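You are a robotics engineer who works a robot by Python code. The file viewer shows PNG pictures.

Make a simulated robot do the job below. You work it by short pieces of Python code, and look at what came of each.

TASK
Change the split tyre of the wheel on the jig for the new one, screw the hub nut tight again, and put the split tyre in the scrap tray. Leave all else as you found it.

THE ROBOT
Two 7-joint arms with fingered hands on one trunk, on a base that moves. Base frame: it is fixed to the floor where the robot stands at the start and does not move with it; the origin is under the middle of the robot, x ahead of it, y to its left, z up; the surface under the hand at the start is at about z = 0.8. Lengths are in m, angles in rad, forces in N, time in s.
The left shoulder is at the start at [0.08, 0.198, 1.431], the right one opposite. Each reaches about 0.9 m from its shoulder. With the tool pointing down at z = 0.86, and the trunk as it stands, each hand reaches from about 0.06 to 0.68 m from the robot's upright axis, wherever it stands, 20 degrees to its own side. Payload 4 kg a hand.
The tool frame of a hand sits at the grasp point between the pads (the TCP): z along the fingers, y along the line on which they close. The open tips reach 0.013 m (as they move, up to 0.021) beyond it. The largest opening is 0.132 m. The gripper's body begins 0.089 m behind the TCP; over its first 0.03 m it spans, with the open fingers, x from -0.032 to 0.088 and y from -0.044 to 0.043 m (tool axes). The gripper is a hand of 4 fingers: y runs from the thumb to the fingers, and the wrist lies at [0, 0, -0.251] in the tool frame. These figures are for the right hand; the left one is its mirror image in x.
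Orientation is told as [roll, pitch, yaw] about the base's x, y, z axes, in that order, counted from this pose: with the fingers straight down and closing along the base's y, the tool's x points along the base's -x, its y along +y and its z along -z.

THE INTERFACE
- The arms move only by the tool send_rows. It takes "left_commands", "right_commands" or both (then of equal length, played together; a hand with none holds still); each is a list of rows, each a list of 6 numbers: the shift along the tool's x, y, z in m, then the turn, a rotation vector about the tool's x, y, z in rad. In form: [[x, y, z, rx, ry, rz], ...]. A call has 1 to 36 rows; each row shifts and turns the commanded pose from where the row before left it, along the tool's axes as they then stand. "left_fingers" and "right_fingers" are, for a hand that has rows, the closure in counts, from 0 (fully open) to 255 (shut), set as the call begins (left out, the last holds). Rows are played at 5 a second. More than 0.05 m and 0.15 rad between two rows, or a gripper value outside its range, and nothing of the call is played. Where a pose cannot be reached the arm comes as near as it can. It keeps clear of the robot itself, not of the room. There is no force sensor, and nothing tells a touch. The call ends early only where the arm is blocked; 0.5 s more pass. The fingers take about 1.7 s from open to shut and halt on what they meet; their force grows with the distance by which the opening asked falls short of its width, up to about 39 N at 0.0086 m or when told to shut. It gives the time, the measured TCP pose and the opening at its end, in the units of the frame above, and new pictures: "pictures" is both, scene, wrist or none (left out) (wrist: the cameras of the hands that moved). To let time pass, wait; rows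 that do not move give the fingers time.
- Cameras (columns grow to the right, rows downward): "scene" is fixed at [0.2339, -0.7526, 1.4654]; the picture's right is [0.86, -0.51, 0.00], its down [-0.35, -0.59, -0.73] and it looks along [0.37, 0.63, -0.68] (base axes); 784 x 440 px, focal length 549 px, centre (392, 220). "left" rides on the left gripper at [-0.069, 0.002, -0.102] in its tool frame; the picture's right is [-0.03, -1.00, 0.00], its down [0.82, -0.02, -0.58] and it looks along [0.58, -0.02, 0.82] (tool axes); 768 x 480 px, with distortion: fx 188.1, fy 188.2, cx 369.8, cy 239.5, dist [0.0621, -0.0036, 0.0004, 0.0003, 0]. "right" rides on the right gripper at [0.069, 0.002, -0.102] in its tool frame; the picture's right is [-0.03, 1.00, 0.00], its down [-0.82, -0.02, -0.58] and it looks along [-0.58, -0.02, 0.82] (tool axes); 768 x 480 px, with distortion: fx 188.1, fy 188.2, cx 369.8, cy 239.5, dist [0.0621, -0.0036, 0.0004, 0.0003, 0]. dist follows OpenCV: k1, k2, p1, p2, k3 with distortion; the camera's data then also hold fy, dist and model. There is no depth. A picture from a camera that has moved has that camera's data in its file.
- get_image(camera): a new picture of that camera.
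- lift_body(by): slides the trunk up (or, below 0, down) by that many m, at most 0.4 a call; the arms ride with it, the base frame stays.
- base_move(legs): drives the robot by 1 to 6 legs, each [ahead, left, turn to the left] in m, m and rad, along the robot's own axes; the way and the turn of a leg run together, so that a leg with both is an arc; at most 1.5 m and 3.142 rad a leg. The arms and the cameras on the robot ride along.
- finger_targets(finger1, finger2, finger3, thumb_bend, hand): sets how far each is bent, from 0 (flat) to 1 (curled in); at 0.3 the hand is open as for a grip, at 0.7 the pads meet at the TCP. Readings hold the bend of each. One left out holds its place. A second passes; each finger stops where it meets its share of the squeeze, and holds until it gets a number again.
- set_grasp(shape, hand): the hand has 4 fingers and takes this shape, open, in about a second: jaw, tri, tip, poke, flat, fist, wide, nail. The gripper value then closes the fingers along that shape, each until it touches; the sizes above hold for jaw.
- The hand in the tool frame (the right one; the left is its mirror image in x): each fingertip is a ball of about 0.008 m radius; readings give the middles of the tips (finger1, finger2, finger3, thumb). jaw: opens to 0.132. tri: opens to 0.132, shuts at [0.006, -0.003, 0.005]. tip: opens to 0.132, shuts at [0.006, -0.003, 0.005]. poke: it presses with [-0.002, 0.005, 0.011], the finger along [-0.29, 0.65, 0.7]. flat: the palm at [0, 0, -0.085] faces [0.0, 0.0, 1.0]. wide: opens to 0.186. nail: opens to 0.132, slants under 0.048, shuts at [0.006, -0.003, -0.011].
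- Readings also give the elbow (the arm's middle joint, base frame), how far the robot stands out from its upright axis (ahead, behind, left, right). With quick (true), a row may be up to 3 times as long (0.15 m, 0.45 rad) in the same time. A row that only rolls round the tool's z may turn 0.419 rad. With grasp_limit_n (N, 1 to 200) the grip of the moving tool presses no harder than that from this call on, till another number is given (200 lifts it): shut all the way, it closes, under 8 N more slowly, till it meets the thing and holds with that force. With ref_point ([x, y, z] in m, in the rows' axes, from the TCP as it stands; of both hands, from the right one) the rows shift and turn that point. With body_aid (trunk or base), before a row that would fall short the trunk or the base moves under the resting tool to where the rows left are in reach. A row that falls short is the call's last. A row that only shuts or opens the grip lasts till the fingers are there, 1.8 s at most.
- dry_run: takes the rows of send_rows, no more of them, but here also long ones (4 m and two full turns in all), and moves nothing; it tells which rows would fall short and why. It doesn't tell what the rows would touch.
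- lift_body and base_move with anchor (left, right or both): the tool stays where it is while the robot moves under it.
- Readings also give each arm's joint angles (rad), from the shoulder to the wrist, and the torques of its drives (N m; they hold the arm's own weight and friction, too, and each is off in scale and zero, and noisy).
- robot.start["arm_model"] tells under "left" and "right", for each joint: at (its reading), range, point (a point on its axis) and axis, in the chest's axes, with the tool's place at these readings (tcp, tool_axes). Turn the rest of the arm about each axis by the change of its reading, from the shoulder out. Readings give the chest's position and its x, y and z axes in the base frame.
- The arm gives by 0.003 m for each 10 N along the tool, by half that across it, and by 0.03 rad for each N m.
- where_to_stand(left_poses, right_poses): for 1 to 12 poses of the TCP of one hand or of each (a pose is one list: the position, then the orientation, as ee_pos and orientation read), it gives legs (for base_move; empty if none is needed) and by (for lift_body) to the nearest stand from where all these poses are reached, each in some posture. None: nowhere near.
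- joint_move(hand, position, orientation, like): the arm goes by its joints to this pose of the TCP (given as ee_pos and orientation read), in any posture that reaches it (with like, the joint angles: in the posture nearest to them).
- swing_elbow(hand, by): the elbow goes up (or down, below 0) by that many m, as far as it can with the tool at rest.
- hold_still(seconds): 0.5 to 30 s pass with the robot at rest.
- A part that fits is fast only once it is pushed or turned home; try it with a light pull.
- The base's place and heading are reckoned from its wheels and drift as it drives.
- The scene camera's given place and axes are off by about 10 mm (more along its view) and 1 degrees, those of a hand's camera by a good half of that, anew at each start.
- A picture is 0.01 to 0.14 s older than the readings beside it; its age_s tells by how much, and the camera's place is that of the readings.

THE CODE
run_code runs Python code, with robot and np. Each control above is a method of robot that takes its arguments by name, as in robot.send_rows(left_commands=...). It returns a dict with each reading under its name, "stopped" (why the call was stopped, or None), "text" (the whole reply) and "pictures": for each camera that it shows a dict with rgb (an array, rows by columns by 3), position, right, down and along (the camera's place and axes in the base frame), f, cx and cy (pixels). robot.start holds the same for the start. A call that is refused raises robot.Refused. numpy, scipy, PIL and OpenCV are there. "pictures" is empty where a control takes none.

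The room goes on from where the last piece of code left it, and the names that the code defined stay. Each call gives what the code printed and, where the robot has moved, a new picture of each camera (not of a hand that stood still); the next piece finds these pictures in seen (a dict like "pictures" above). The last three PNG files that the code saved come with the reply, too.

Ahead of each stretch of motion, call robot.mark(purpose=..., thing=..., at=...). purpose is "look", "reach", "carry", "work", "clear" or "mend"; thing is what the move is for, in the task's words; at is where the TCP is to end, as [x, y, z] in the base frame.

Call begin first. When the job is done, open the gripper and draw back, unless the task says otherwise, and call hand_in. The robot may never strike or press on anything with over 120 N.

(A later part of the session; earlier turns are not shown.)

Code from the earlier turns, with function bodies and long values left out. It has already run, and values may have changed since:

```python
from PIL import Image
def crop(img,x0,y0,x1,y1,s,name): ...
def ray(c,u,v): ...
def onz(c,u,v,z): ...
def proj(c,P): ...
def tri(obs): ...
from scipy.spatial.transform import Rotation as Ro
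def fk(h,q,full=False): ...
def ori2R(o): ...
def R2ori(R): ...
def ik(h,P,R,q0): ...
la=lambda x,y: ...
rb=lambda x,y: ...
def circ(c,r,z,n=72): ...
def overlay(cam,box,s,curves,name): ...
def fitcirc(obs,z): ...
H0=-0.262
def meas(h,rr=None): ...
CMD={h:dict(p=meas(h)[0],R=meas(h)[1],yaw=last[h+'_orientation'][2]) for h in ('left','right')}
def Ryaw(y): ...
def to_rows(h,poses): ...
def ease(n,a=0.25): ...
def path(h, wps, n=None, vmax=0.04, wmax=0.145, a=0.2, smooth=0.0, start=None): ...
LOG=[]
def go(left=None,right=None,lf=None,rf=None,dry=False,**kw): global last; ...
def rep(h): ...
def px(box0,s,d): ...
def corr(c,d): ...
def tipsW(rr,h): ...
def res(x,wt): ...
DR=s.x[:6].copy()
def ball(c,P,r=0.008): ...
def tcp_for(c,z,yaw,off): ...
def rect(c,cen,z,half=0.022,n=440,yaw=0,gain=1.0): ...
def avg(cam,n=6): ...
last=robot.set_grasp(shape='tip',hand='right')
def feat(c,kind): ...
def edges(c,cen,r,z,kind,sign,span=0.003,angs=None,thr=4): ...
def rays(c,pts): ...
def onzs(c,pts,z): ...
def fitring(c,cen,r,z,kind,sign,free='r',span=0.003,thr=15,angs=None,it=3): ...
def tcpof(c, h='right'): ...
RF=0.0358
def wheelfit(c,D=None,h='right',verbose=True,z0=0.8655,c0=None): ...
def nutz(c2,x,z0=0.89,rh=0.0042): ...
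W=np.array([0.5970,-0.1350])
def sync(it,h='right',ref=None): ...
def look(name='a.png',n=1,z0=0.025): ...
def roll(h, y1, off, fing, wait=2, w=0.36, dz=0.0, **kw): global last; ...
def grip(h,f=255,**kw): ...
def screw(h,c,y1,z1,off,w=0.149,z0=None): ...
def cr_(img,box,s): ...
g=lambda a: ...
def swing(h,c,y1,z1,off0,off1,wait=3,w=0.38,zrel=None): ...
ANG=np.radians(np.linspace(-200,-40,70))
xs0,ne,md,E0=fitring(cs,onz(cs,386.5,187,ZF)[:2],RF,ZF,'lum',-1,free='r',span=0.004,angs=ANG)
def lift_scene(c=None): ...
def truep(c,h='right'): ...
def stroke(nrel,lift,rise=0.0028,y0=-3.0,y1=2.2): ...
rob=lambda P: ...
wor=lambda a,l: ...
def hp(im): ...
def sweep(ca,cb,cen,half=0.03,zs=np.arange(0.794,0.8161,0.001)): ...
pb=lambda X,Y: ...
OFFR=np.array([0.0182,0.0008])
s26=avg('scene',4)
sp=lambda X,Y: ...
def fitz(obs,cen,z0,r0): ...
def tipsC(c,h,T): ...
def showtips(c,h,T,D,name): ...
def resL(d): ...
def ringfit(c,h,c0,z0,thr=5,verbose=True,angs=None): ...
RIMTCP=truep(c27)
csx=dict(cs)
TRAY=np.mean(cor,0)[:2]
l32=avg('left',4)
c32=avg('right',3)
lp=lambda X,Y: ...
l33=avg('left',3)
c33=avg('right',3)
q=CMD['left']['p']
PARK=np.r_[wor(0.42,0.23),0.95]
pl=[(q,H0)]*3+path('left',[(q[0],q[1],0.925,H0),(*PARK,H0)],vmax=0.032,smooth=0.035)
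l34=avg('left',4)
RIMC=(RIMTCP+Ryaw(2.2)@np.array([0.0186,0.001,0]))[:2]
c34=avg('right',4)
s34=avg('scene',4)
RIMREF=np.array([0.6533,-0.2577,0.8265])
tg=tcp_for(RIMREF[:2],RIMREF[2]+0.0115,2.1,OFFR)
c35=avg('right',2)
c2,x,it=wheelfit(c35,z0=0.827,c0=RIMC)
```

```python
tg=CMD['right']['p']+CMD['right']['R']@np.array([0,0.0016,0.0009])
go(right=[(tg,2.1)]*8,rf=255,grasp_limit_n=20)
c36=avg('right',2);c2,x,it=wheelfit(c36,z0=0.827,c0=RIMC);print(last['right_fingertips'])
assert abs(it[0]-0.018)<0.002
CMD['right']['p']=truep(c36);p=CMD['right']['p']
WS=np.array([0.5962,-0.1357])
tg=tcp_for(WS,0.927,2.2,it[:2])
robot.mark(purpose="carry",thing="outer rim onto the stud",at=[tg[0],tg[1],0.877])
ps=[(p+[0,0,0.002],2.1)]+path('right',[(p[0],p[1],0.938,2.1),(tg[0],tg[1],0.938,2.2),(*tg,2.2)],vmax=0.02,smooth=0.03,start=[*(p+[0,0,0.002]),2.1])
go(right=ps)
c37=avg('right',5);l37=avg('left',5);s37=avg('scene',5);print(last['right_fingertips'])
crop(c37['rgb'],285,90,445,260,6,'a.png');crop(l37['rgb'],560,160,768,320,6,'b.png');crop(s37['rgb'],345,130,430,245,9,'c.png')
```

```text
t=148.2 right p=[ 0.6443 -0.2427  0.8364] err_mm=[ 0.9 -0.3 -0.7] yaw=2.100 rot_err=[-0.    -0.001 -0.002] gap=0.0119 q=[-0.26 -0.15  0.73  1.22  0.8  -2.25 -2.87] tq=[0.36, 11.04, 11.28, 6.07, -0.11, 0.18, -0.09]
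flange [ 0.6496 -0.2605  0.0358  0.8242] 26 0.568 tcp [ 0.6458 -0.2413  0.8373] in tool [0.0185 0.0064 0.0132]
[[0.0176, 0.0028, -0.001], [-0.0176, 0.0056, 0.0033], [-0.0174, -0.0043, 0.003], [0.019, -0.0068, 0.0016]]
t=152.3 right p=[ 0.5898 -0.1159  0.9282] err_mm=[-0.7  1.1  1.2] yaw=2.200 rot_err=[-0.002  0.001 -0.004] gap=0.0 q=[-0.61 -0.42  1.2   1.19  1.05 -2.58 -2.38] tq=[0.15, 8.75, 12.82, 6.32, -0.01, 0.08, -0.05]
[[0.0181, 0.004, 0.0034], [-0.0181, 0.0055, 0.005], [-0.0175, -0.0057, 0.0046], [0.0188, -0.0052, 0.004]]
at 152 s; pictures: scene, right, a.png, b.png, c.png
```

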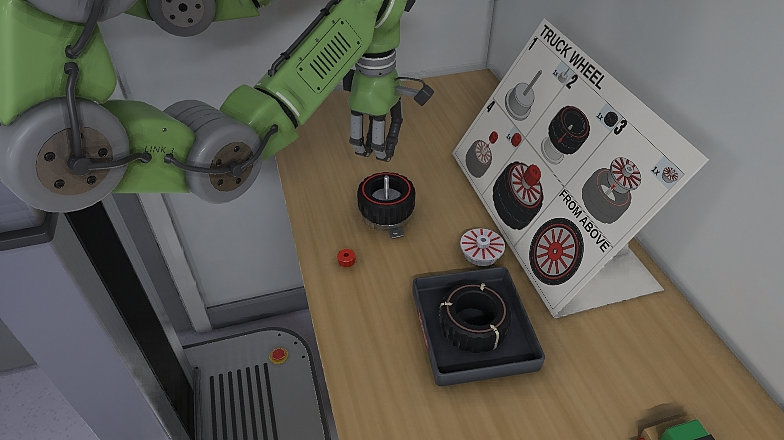

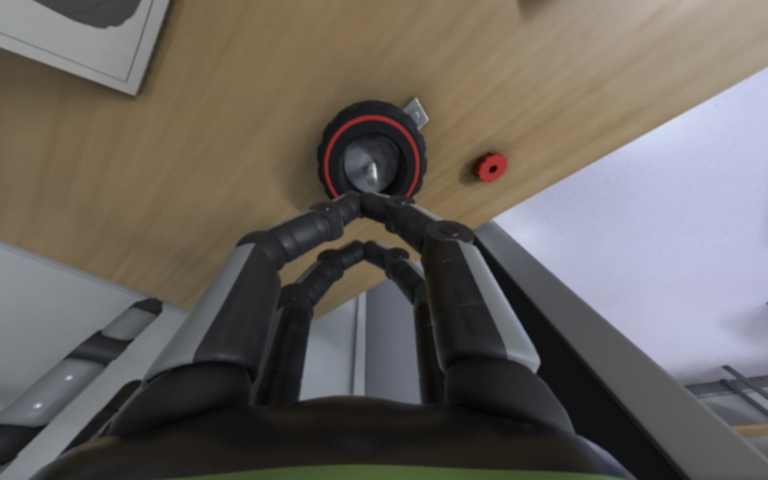

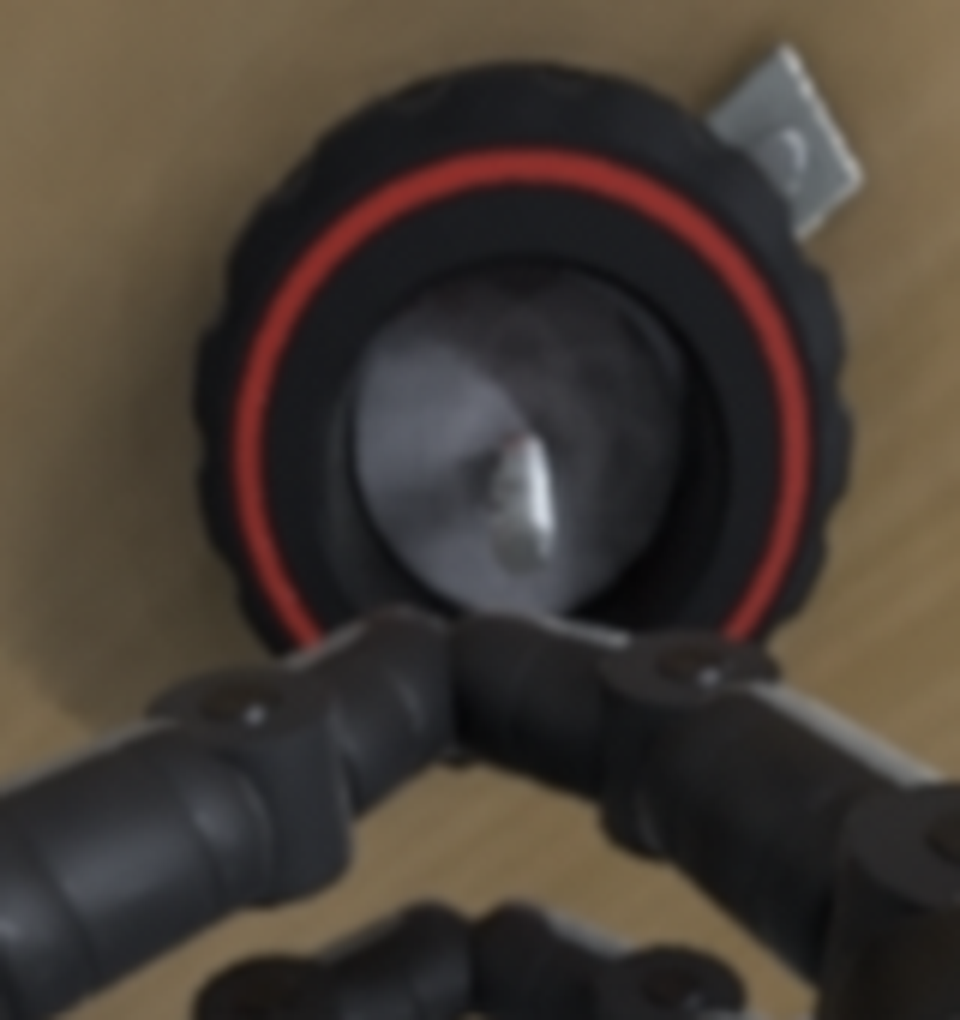

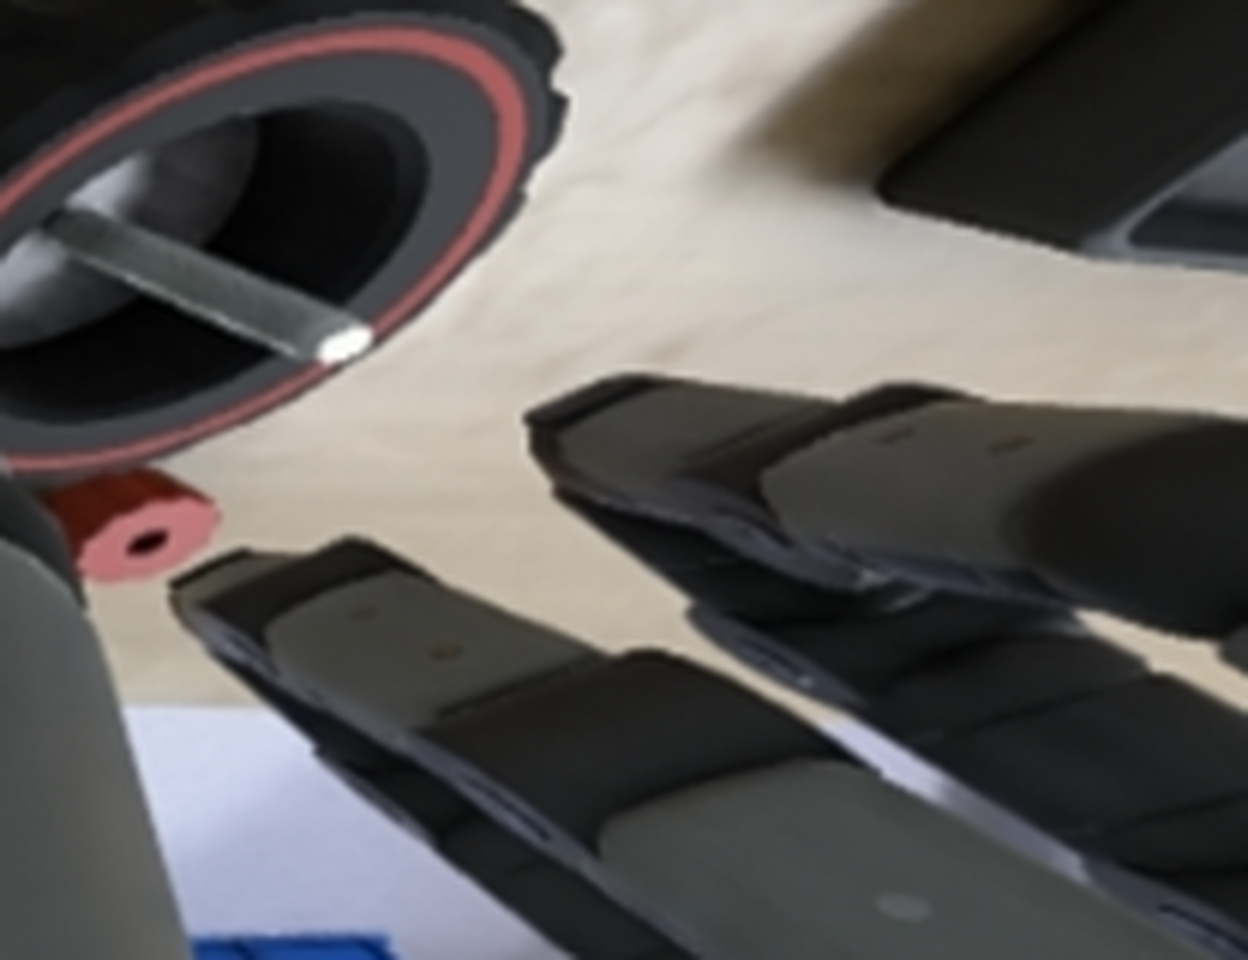

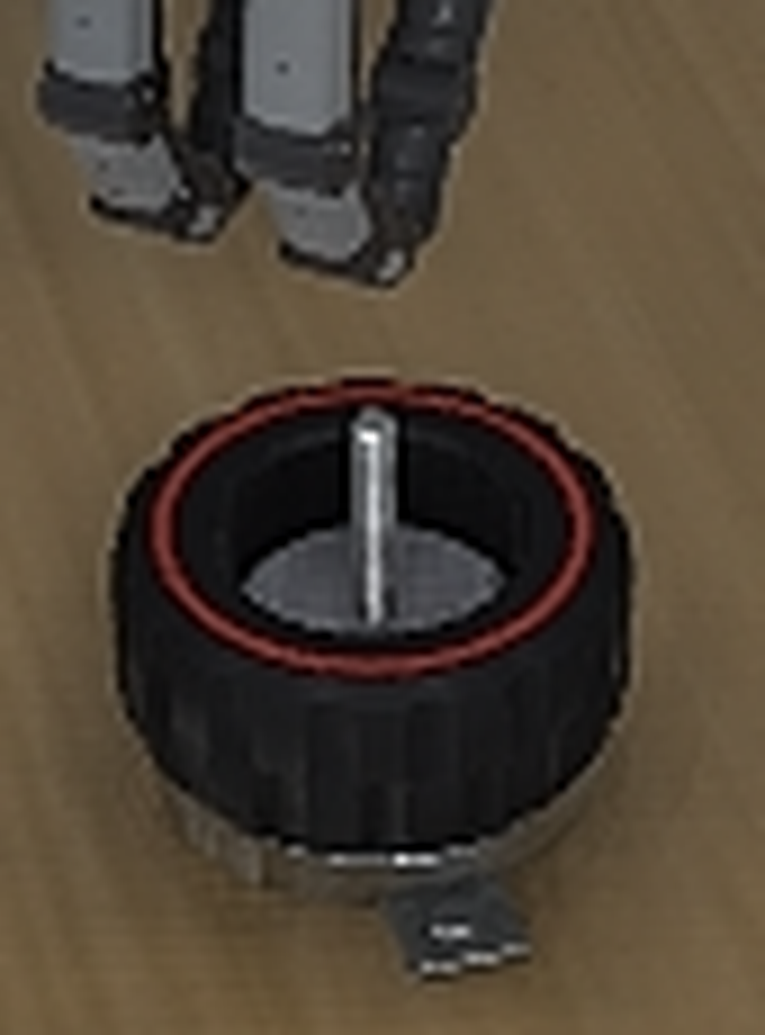

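```python
Image.fromarray(c36['rgb']).resize((1536,960),Image.BICUBIC).save('a.png')
crop(s37['rgb'],400,200,560,330,6,'b.png')
xr,ne,md,E=fitring(dict(csx,rgb=s37['rgb']),onz(csx,483,243,0.8265)[:2],RF,0.8265,'blue',-1,span=0.006);print(xr,rob(xr),ne,md)
xr0,ne,md,E=fitring(dict(csx,rgb=s34['rgb']),onz(csx,455,233,0.8265)[:2],RF,0.8265,'blue',-1,span=0.006);print(xr0,rob(xr0),ne,md,'true',RIMREF)
d=np.abs(s37['rgb'].astype(int)-s34['rgb'].astype(int)).max(2).astype(np.uint8)
crop(np.dstack([np.clip(d*3.0,0,255).astype(np.uint8)]*3),380,0,784,440,2,'c.png')
```

```text
[ 0.6831 -0.2957  0.0362  0.8265] [ 0.5188 -0.1375] 111 0.33510705163860427
[ 0.6574 -0.2544  0.0374  0.8265] [ 0.4831 -0.1043] 107 0.837805110921984 true [ 0.6533 -0.2577  0.8265]
at 152 s; pictures: a.png, b.png, c.png
```

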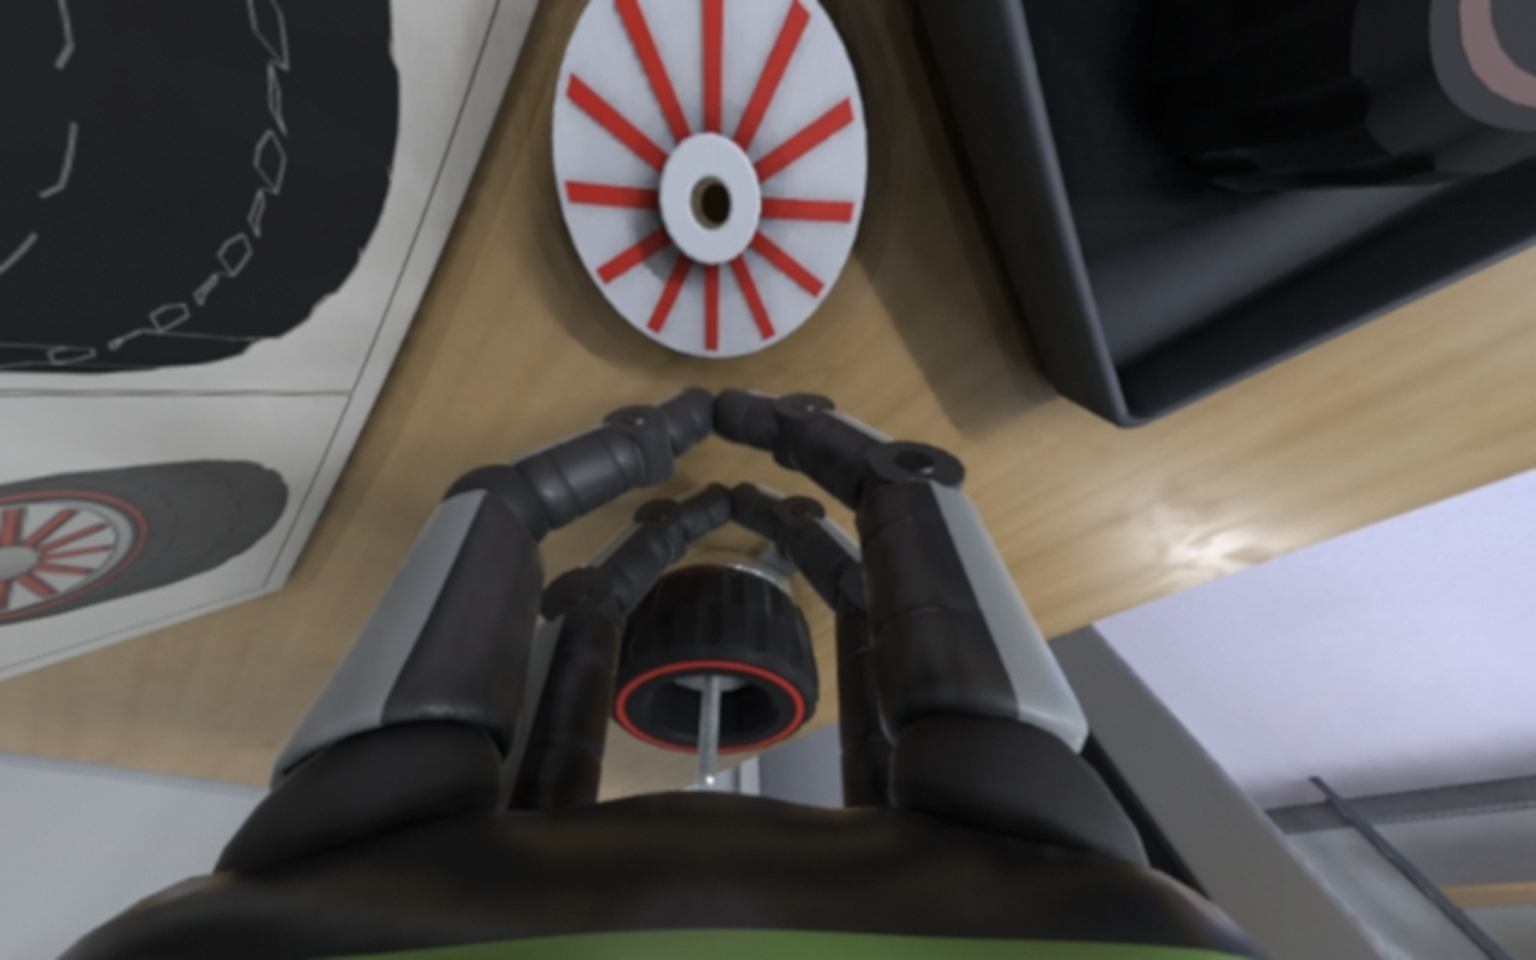

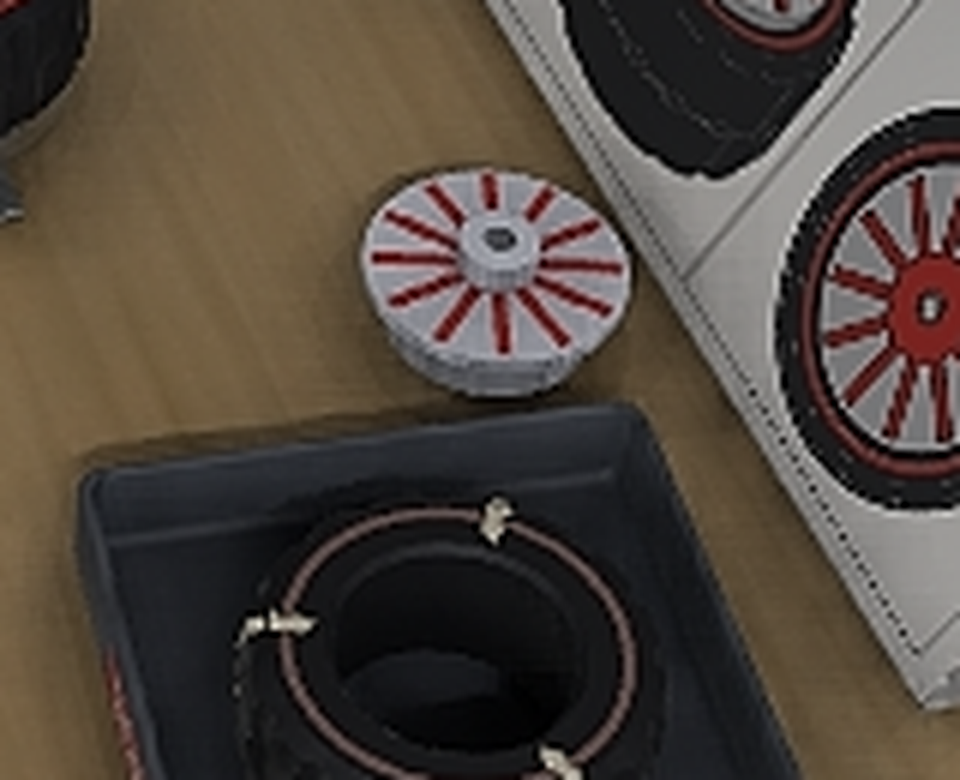

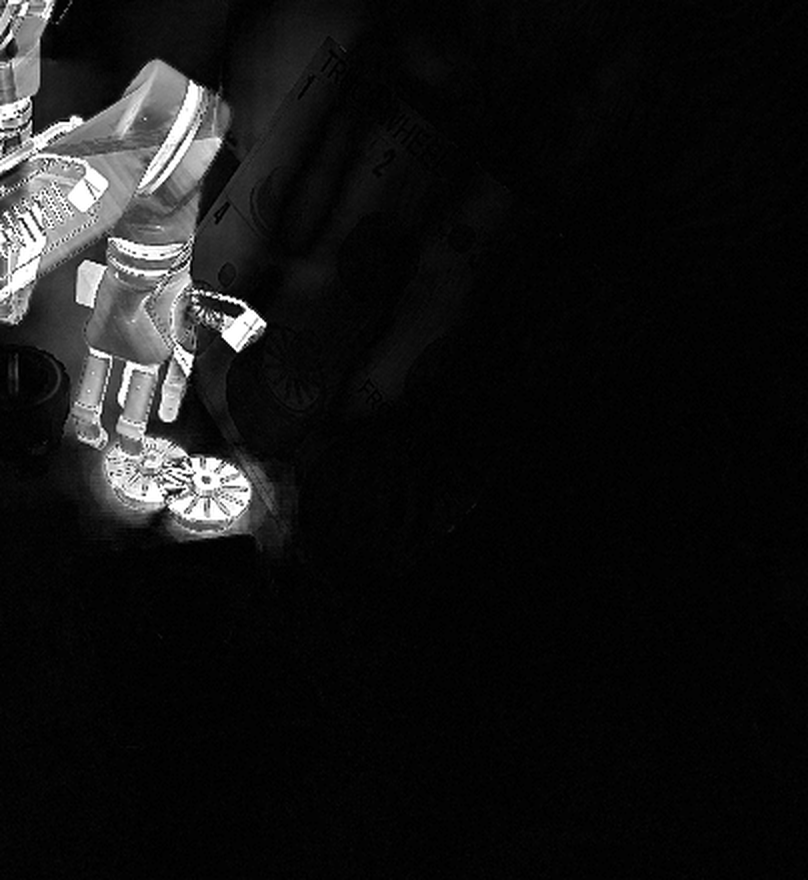

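```python
# the stud's place against the tyre's ring, from this free view
x37,it37=ringfit(c37,'right',W,0.862)
c37c=corr(c37,DR)
for z in (0.884,0.886,0.888): print('stud top - ring centre mm',(onz(c37c,285+519/6-.5,90+548/6-.5,z-0.862+x37[2])[:2]-x37[:2])*1000)
c2,x,it=wheelfit(c36,z0=0.8265,c0=np.array([0.680,-0.298]));RIMC=x[:2].copy();print(rob(RIMC))
CMD['right']['p']=truep(c37);p=CMD['right']['p']
OFFR=np.array([0.0177,0.0010])
tg=tcp_for(RIMC,0.862,2.0,OFFR)
robot.mark(purpose="mend",thing="outer rim that slid out of the pinch",at=list(tg))
ps=path('right',[(tg[0]-0.01,tg[1]+0.01,0.915,2.02),(*tg,2.0)],vmax=0.028,smooth=0.04,a=0.3)
go(right=ps,dry=True)
go(right=ps,rf=180,grasp_limit_n=14)
c38=avg('right',4);c2,x,it=wheelfit(c38,z0=0.8265,c0=RIMC);crop(c38['rgb'],285,100,445,280,6,'a.png');print(last['right_fingertips'],last['right_bend'])
```

```text
right ring [ 0.5952 -0.1344  0.8617] 84 84 0.112 tcp [ 0.5912 -0.1138  0.9284] in tool [0.019  0.0088 0.0667]
stud top - ring centre mm [0.4941 0.443 ]
stud top - ring centre mm [ 0.8796 -0.0908]
stud top - ring centre mm [ 1.265  -0.6246]
flange [ 0.6782 -0.3008  0.0358  0.8268] 99 0.061 tcp [ 0.6458 -0.2413  0.8373] in tool [0.0677 0.0018 0.0105]
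[ 0.5154 -0.1437]
every row is in reach
right fingertips at the last pose, as now bent (base frame): [[0.674, -0.305, 0.856], [0.659, -0.273, 0.855], [0.668, -0.269, 0.855], [0.683, -0.303, 0.856]]
t=154.9 right p=[ 0.6728 -0.2871  0.8604] err_mm=[ 1.  -2.8 -1.6] yaw=2.000 rot_err=[-0.001 -0.004  0.001] gap=0.0383 q=[-0.15 -0.07  0.81  1.06  0.81 -2.26 -2.87] tq=[-0.21, 12.04, 12.75, 6.69, -0.12, 0.16, -0.07]
flange [ 0.6791 -0.3012  0.0358  0.8267] 92 0.125 tcp [ 0.6749 -0.2852  0.8603] in tool [0.0163 0.0029 0.0336]
[[0.0178, 0.027, 0.0052], [-0.0176, 0.0272, 0.0053], [-0.0183, -0.0273, 0.0053], [0.0194, -0.0276, 0.0044]] [0.58, 0.58, 0.59, 0.58]
at 155 s; pictures: scene, right, a.png
```

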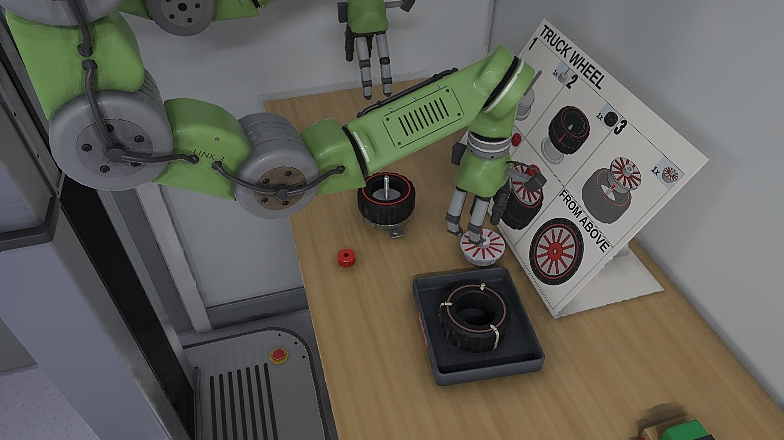

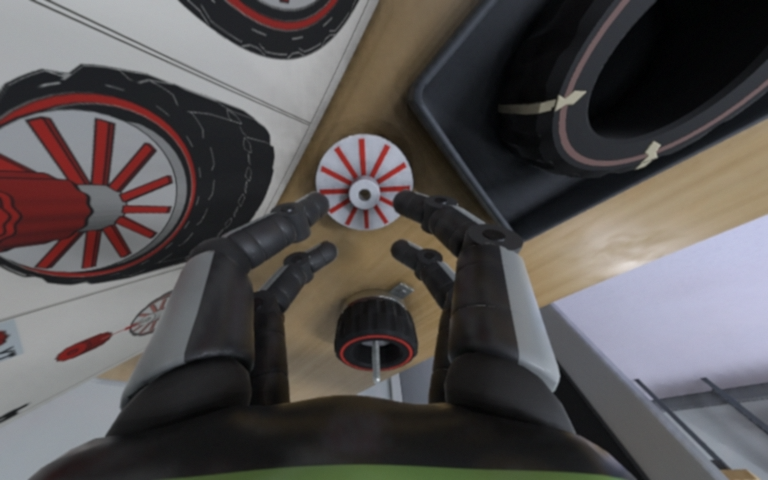

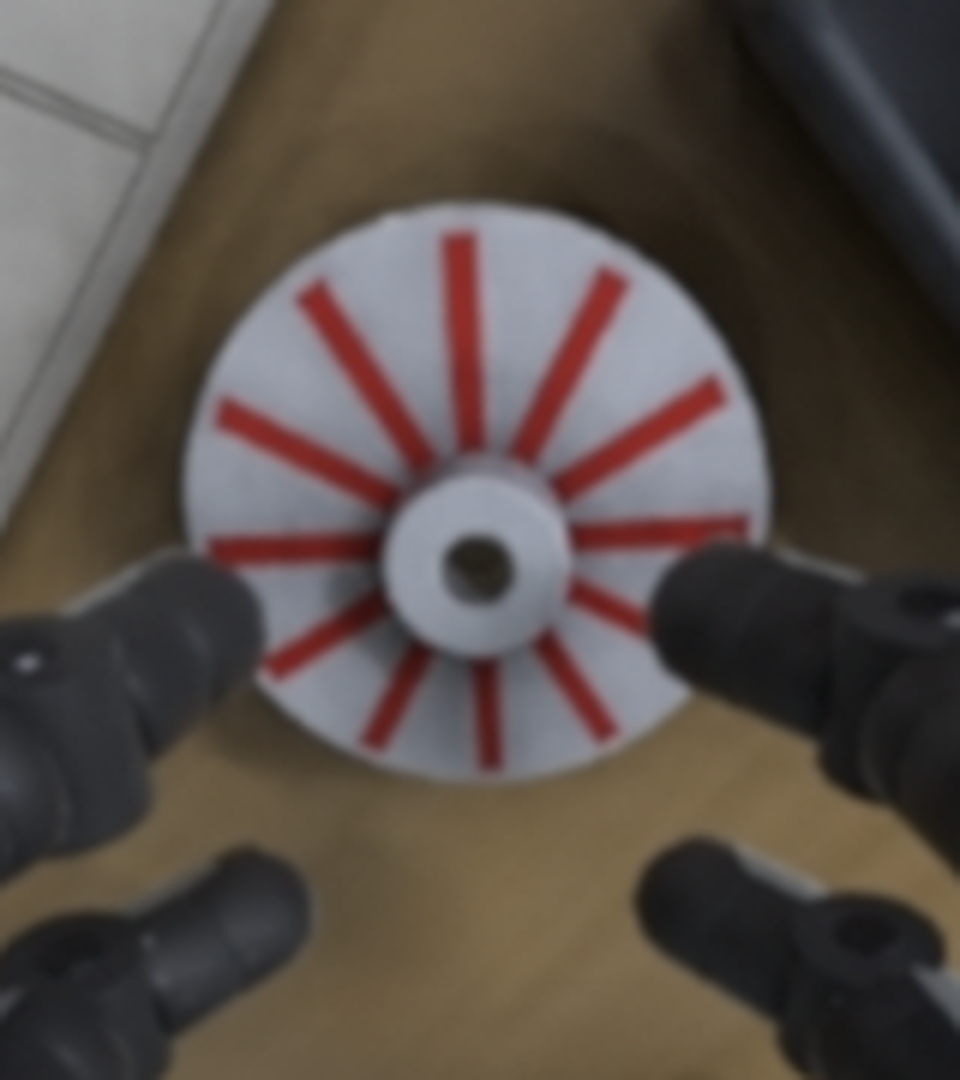

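```python
RIMREF=x[[0,1,3]].copy();sync(it,ref=RIMREF)
tg=tcp_for(RIMREF[:2],RIMREF[2]+0.0124,2.0,OFFR)
go(right=path('right',[(*tg,2.0)],vmax=0.008,a=0.4))
c39=avg('right',3);c2,x,it=wheelfit(c39,z0=0.827,c0=RIMC);crop(c39['rgb'],285,120,445,280,6,'a.png');print(last['right_fingertips'])
```

```text
sync by mm [ 3.2 -0.9 -1.7]
t=156.2 right p=[ 0.6694 -0.2856  0.8399] err_mm=[-3.3 -0.9  0.8] yaw=2.000 rot_err=[ 0.001  0.002 -0.007] gap=0.0383 q=[-0.16 -0.07  0.76  1.07  0.77 -2.19 -2.9 ] tq=[-0.61, 11.85, 12.13, 6.66, -0.08, 0.18, -0.01]
flange [ 0.6783 -0.301   0.0358  0.8275] 83 0.107 tcp [ 0.6704 -0.2842  0.8413] in tool [ 0.0186 -0.0003  0.0138]
[[0.0178, 0.027, 0.0052], [-0.0176, 0.0272, 0.0053], [-0.0183, -0.0273, 0.0053], [0.0194, -0.0276, 0.0044]]
at 156 s; pictures: scene, right, a.png
```

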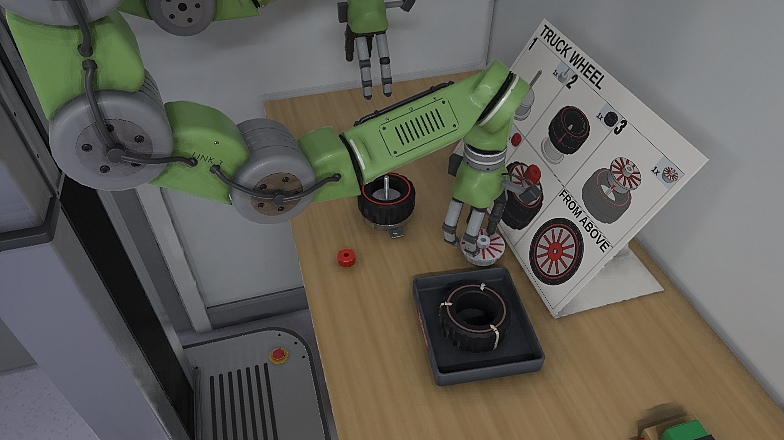

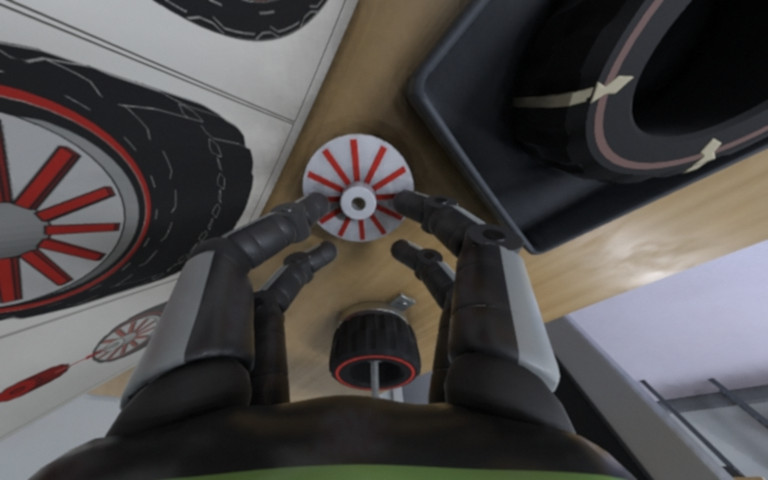

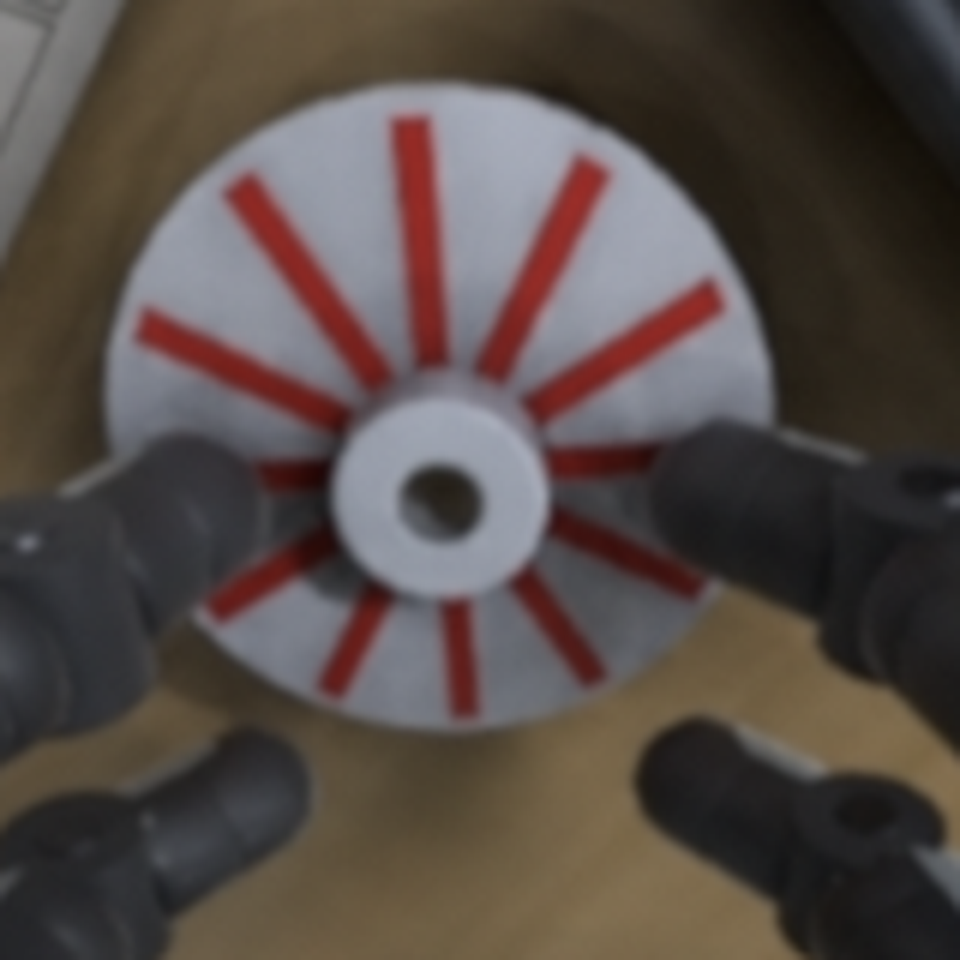

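```python
tg=CMD['right']['p']+CMD['right']['R']@np.array([0.0002,-0.0008,0.0016])
go(right=[(tg,2.0)])
c40=avg('right',2);c2,x,it=wheelfit(c40,z0=0.827,c0=RIMC)
if 0.0112<it[2]<0.0131 and abs(it[0]-0.0184)<0.0012:
    last=robot.finger_targets(finger1=0.7,thumb_bend=0.7,hand='right');rep('right')
    print(last['right_fingertips'],last['right_bend'])
    c40=avg('right',3);c2,x,it=wheelfit(c40,z0=0.827,c0=RIMC)
crop(c40['rgb'],285,120,445,280,6,'a.png')
```

```text
t=156.6 right p=[ 0.6691 -0.2862  0.8384] err_mm=[-4.4 -1.7  0.9] yaw=2.000 rot_err=[-0.     0.001 -0.007] gap=0.0383 q=[-0.15 -0.06  0.75  1.07  0.76 -2.18 -2.91] tq=[0.24, 12.28, 12.19, 6.13, -0.08, 0.12, -0.08]
flange [ 0.6783 -0.3023  0.0358  0.827 ] 82 0.117 tcp [ 0.6708 -0.2862  0.8393] in tool [ 0.0178 -0.0002  0.0122]
t=157.9 right p=[ 0.6693 -0.2875  0.8411] err_mm=[-4.2 -3.   3.6] yaw=2.000 rot_err=[-0.004 -0.003 -0.005] gap=0.0163 q=[-0.16 -0.06  0.76  1.07  0.76 -2.19 -2.9 ] tq=[-0.16, 9.56, 9.82, 4.13, 0.02, -0.1, 0.0]
[[0.0182, 0.0224, 0.0088], [-0.0176, 0.0272, 0.0053], [-0.0183, -0.0273, 0.0053], [0.0191, -0.0089, 0.0063]] [0.61, 0.58, 0.59, 0.7]
flange [ 0.6726 -0.3061  0.0358  0.8273] 84 0.167 tcp [ 0.6717 -0.287   0.8408] in tool [0.0177 0.007  0.0136]
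at 158 s; pictures: scene, right, a.png
```

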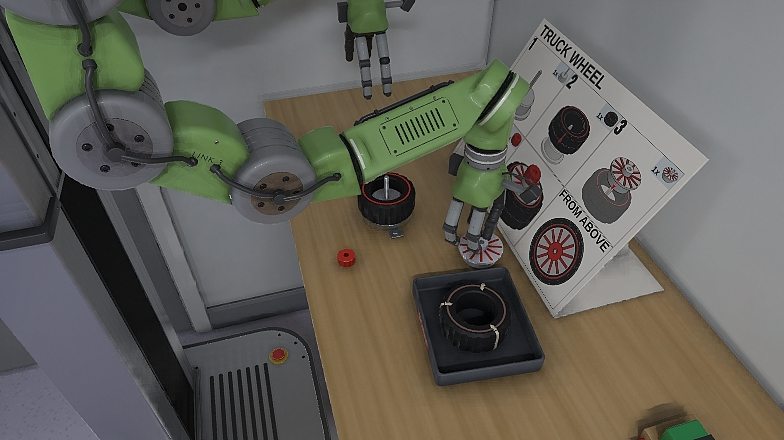

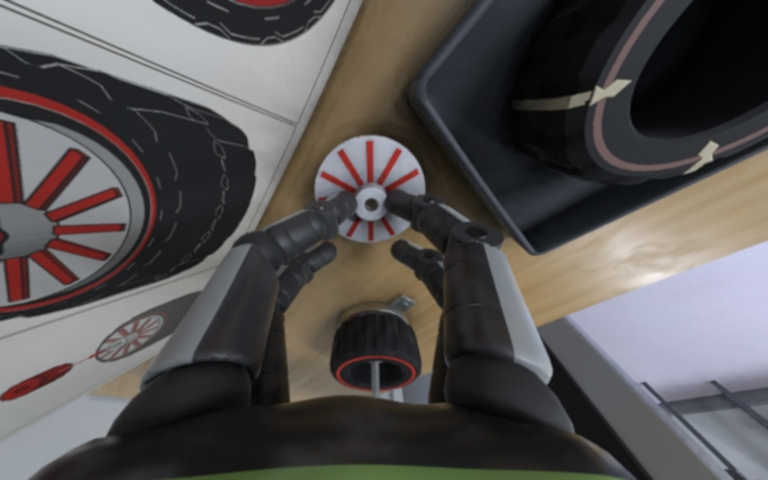

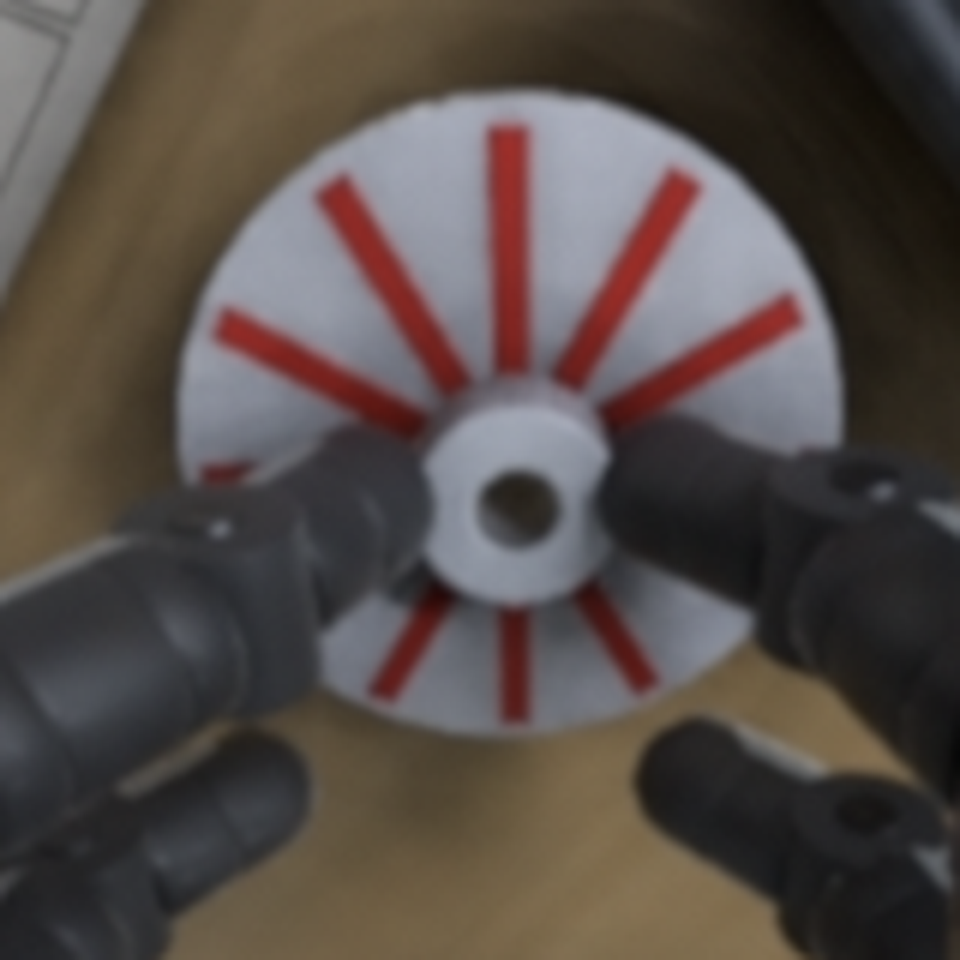

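```python
p=CMD['right']['p'].copy()
robot.mark(purpose="carry",thing="outer rim onto the stud",at=[0.59,-0.116,0.877])
go(right=[(p+[-0.1*d,0.1*d,d],2.0) for d in (0.003,0.007,0.012,0.018,0.023,0.026)])
c41=avg('right',4);c2,x,it=wheelfit(c41,z0=0.85,c0=x[:2]+[-0.002,0.002]);crop(c41['rgb'],285,120,445,280,6,'a.png');print(last['right_fingertips'],last['right_bend'])
crop(avg('scene',3)['rgb'],430,180,530,290,8,'b.png')
```

```text
t=160.0 right p=[ 0.6682 -0.2837  0.863 ] err_mm=[-2.7 -1.8 -0.5] yaw=2.000 rot_err=[-0.003 -0.001 -0.007] gap=0.0094 q=[-0.16 -0.1   0.84  1.08  0.83 -2.28 -2.84] tq=[0.26, 12.35, 12.26, 6.12, -0.07, 0.12, -0.06]
flange [ 0.673  -0.2997  0.0358  0.8262] 90 0.101 tcp [ 0.6688 -0.2826  0.8633] in tool [0.0173 0.0032 0.0372]
[[0.0182, 0.0155, 0.0066], [-0.0176, 0.0272, 0.0053], [-0.0183, -0.0273, 0.0053], [0.0191, -0.0089, 0.0063]] [0.64, 0.58, 0.59, 0.7]
at 160 s; pictures: scene, right, a.png, b.png
```

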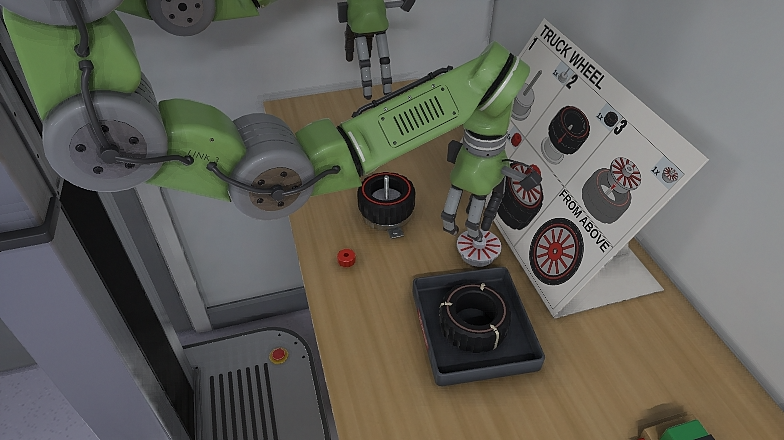

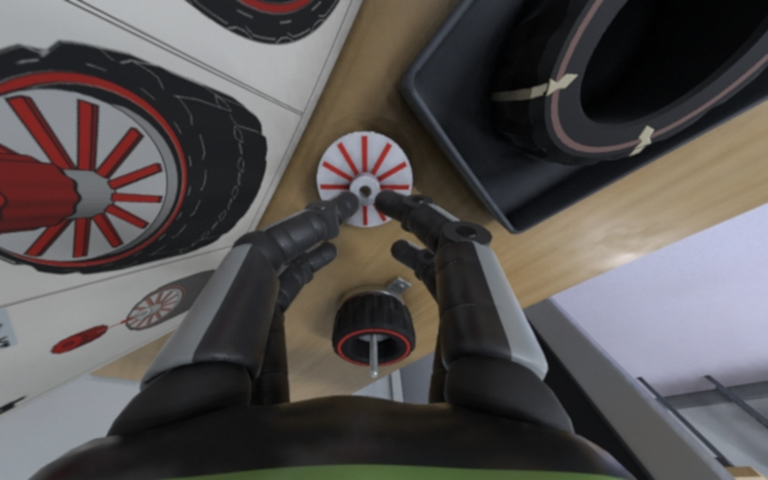

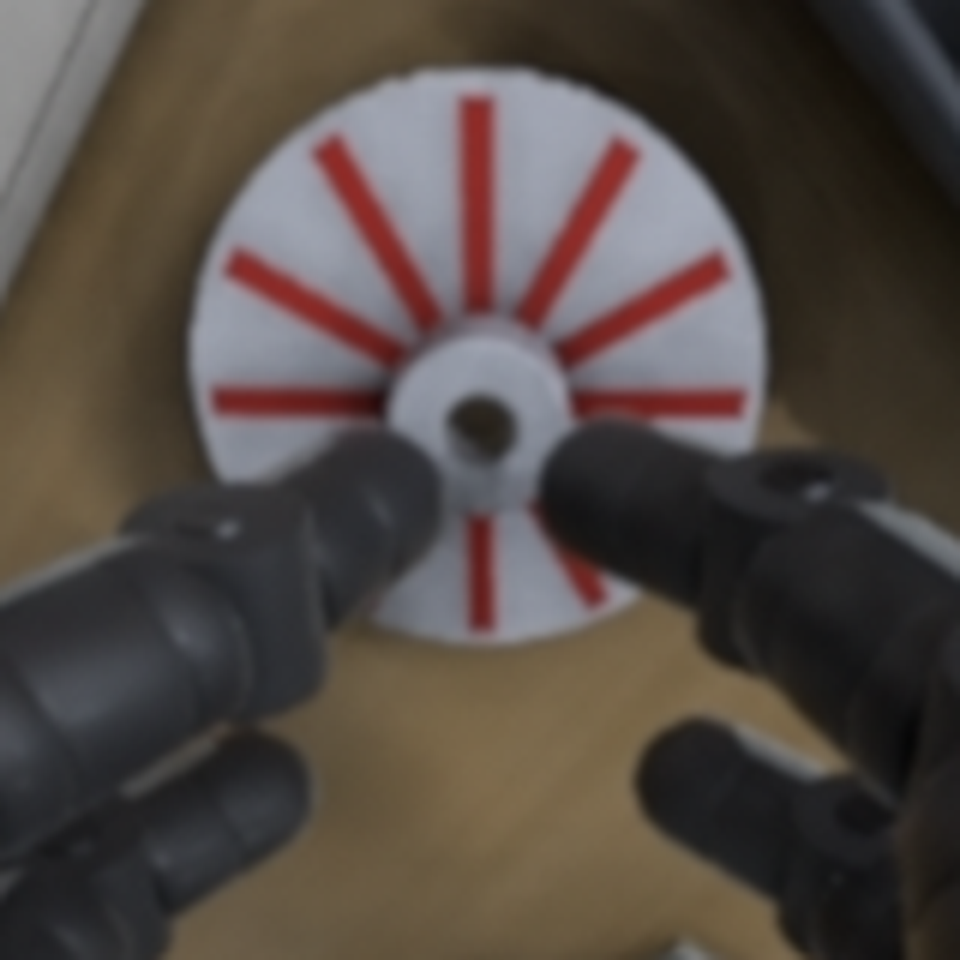

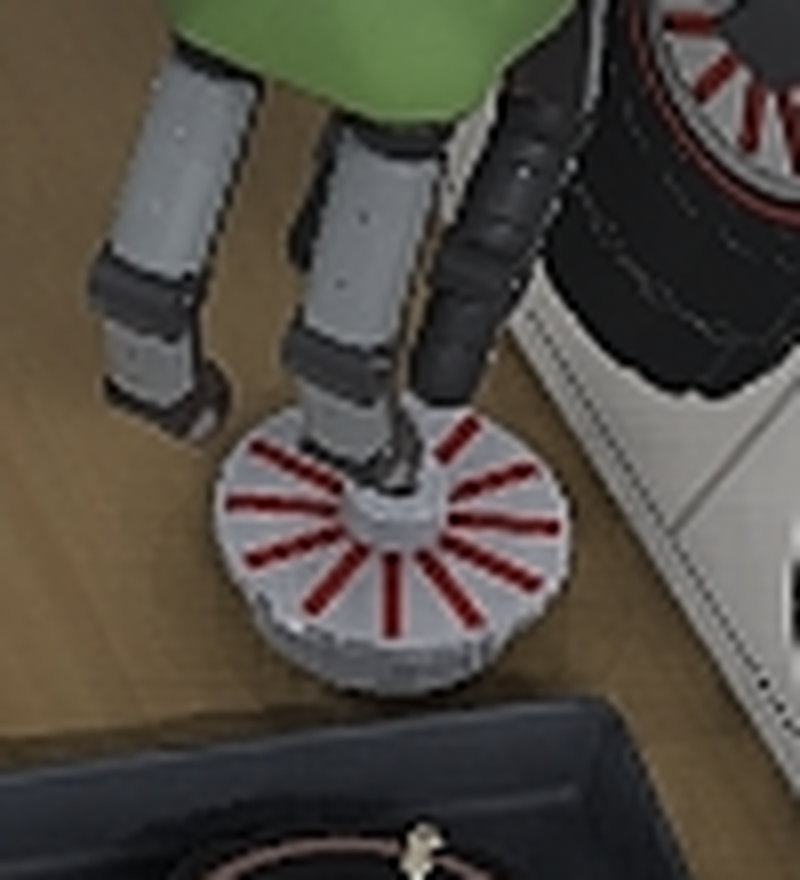

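```python
TILT={'right':0.0,'left':0.0}
def Rt(y,t=0.0): return ori2R([0,0,y])@Ro.from_rotvec([0,t,0]).as_matrix()
def go2(h,poses,f=None,**kw):
    # poses: (position, yaw, tilt)
    global last
    p,R=CMD[h]['p'],CMD[h]['R'];rows=[]
    for P,y,t in poses:
        Rn=Rt(y,t);rows.append(list(map(float,np.r_[R.T@(np.array(P)-p),Ro.from_matrix(R.T@Rn).as_rotvec()])));p,R=np.array(P,float),Rn
    a={h+'_commands':rows}
    if f is not None: a[h+'_fingers']=int(f)
    last=robot.send_rows(**a,**kw);LOG.append(last)
    CMD[h]=dict(p=p,R=R,yaw=poses[-1][1]);rep(h)
    if last['stopped']: print('STOPPED',last['text'])
TL_=-0.07
PIN=np.array([0.0181,0.0008,0.005])
def pinch_err(c,x):
    p,R=tcpof(c);e=x[[0,1,3]]-(p+R@PIN)
    Ry=Ryaw(CMD['right']['yaw']);v=Ry.T@e;print('flange centre from the pinch point (x,y,down) mm',(v*1000).round(1));return e
RIMC=x[:2].copy();RIMREF=x[[0,1,3]].copy()
sync(it,ref=RIMREF);p=CMD['right']['p']
tg=RIMREF+[0,0,0.0078]-Rt(2.0,TL_)@PIN
robot.mark(purpose="mend",thing="grip on the outer rim",at=list(tg))
top=np.r_[tg[:2],p[2]-0.004]
ps=[(p+(top-p)*u,2.0,TL_*u) for u in (0.3,0.7,1.0)]+[(top+(tg-top)*u,2.0,TL_) for u in (0.25,0.55,0.8,0.94,1.0)]
go2('right',ps,f=184)
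c42=avg('right',3);c2,x,it=wheelfit(c42,z0=0.827,c0=RIMC);e=pinch_err(c42,x);crop(c42['rgb'],285,120,445,280,6,'a.png');print(last['right_fingertips'],last['right_shape'])
```

```text
sync by mm [-2.3 -0.8 -0.2]
t=161.9 right p=[ 0.6641 -0.2845  0.8388] err_mm=[-2.2 -1.2 -1.4] yaw=2.000 rot_err=[ 0.001 -0.003 -0.005] gap=0.0376 q=[-0.12 -0.06  0.78  1.03  0.86 -2.23 -2.9 ] tq=[0.01, 12.69, 12.59, 6.54, -0.05, 0.17, -0.05]
flange [ 0.6724 -0.3011  0.0358  0.8279] 81 0.134 tcp [ 0.665  -0.2853  0.8417] in tool [ 0.0183 -0.0003  0.0125]
flange centre from the pinch point (x,y,down) mm [-0.3 -1.1  7.5]
[[0.0176, 0.026, 0.0051], [-0.019, 0.0257, 0.005], [-0.0182, -0.0261, 0.0054], [0.0195, -0.0265, 0.0048]] tip
at 162 s; pictures: scene, right, a.png
```

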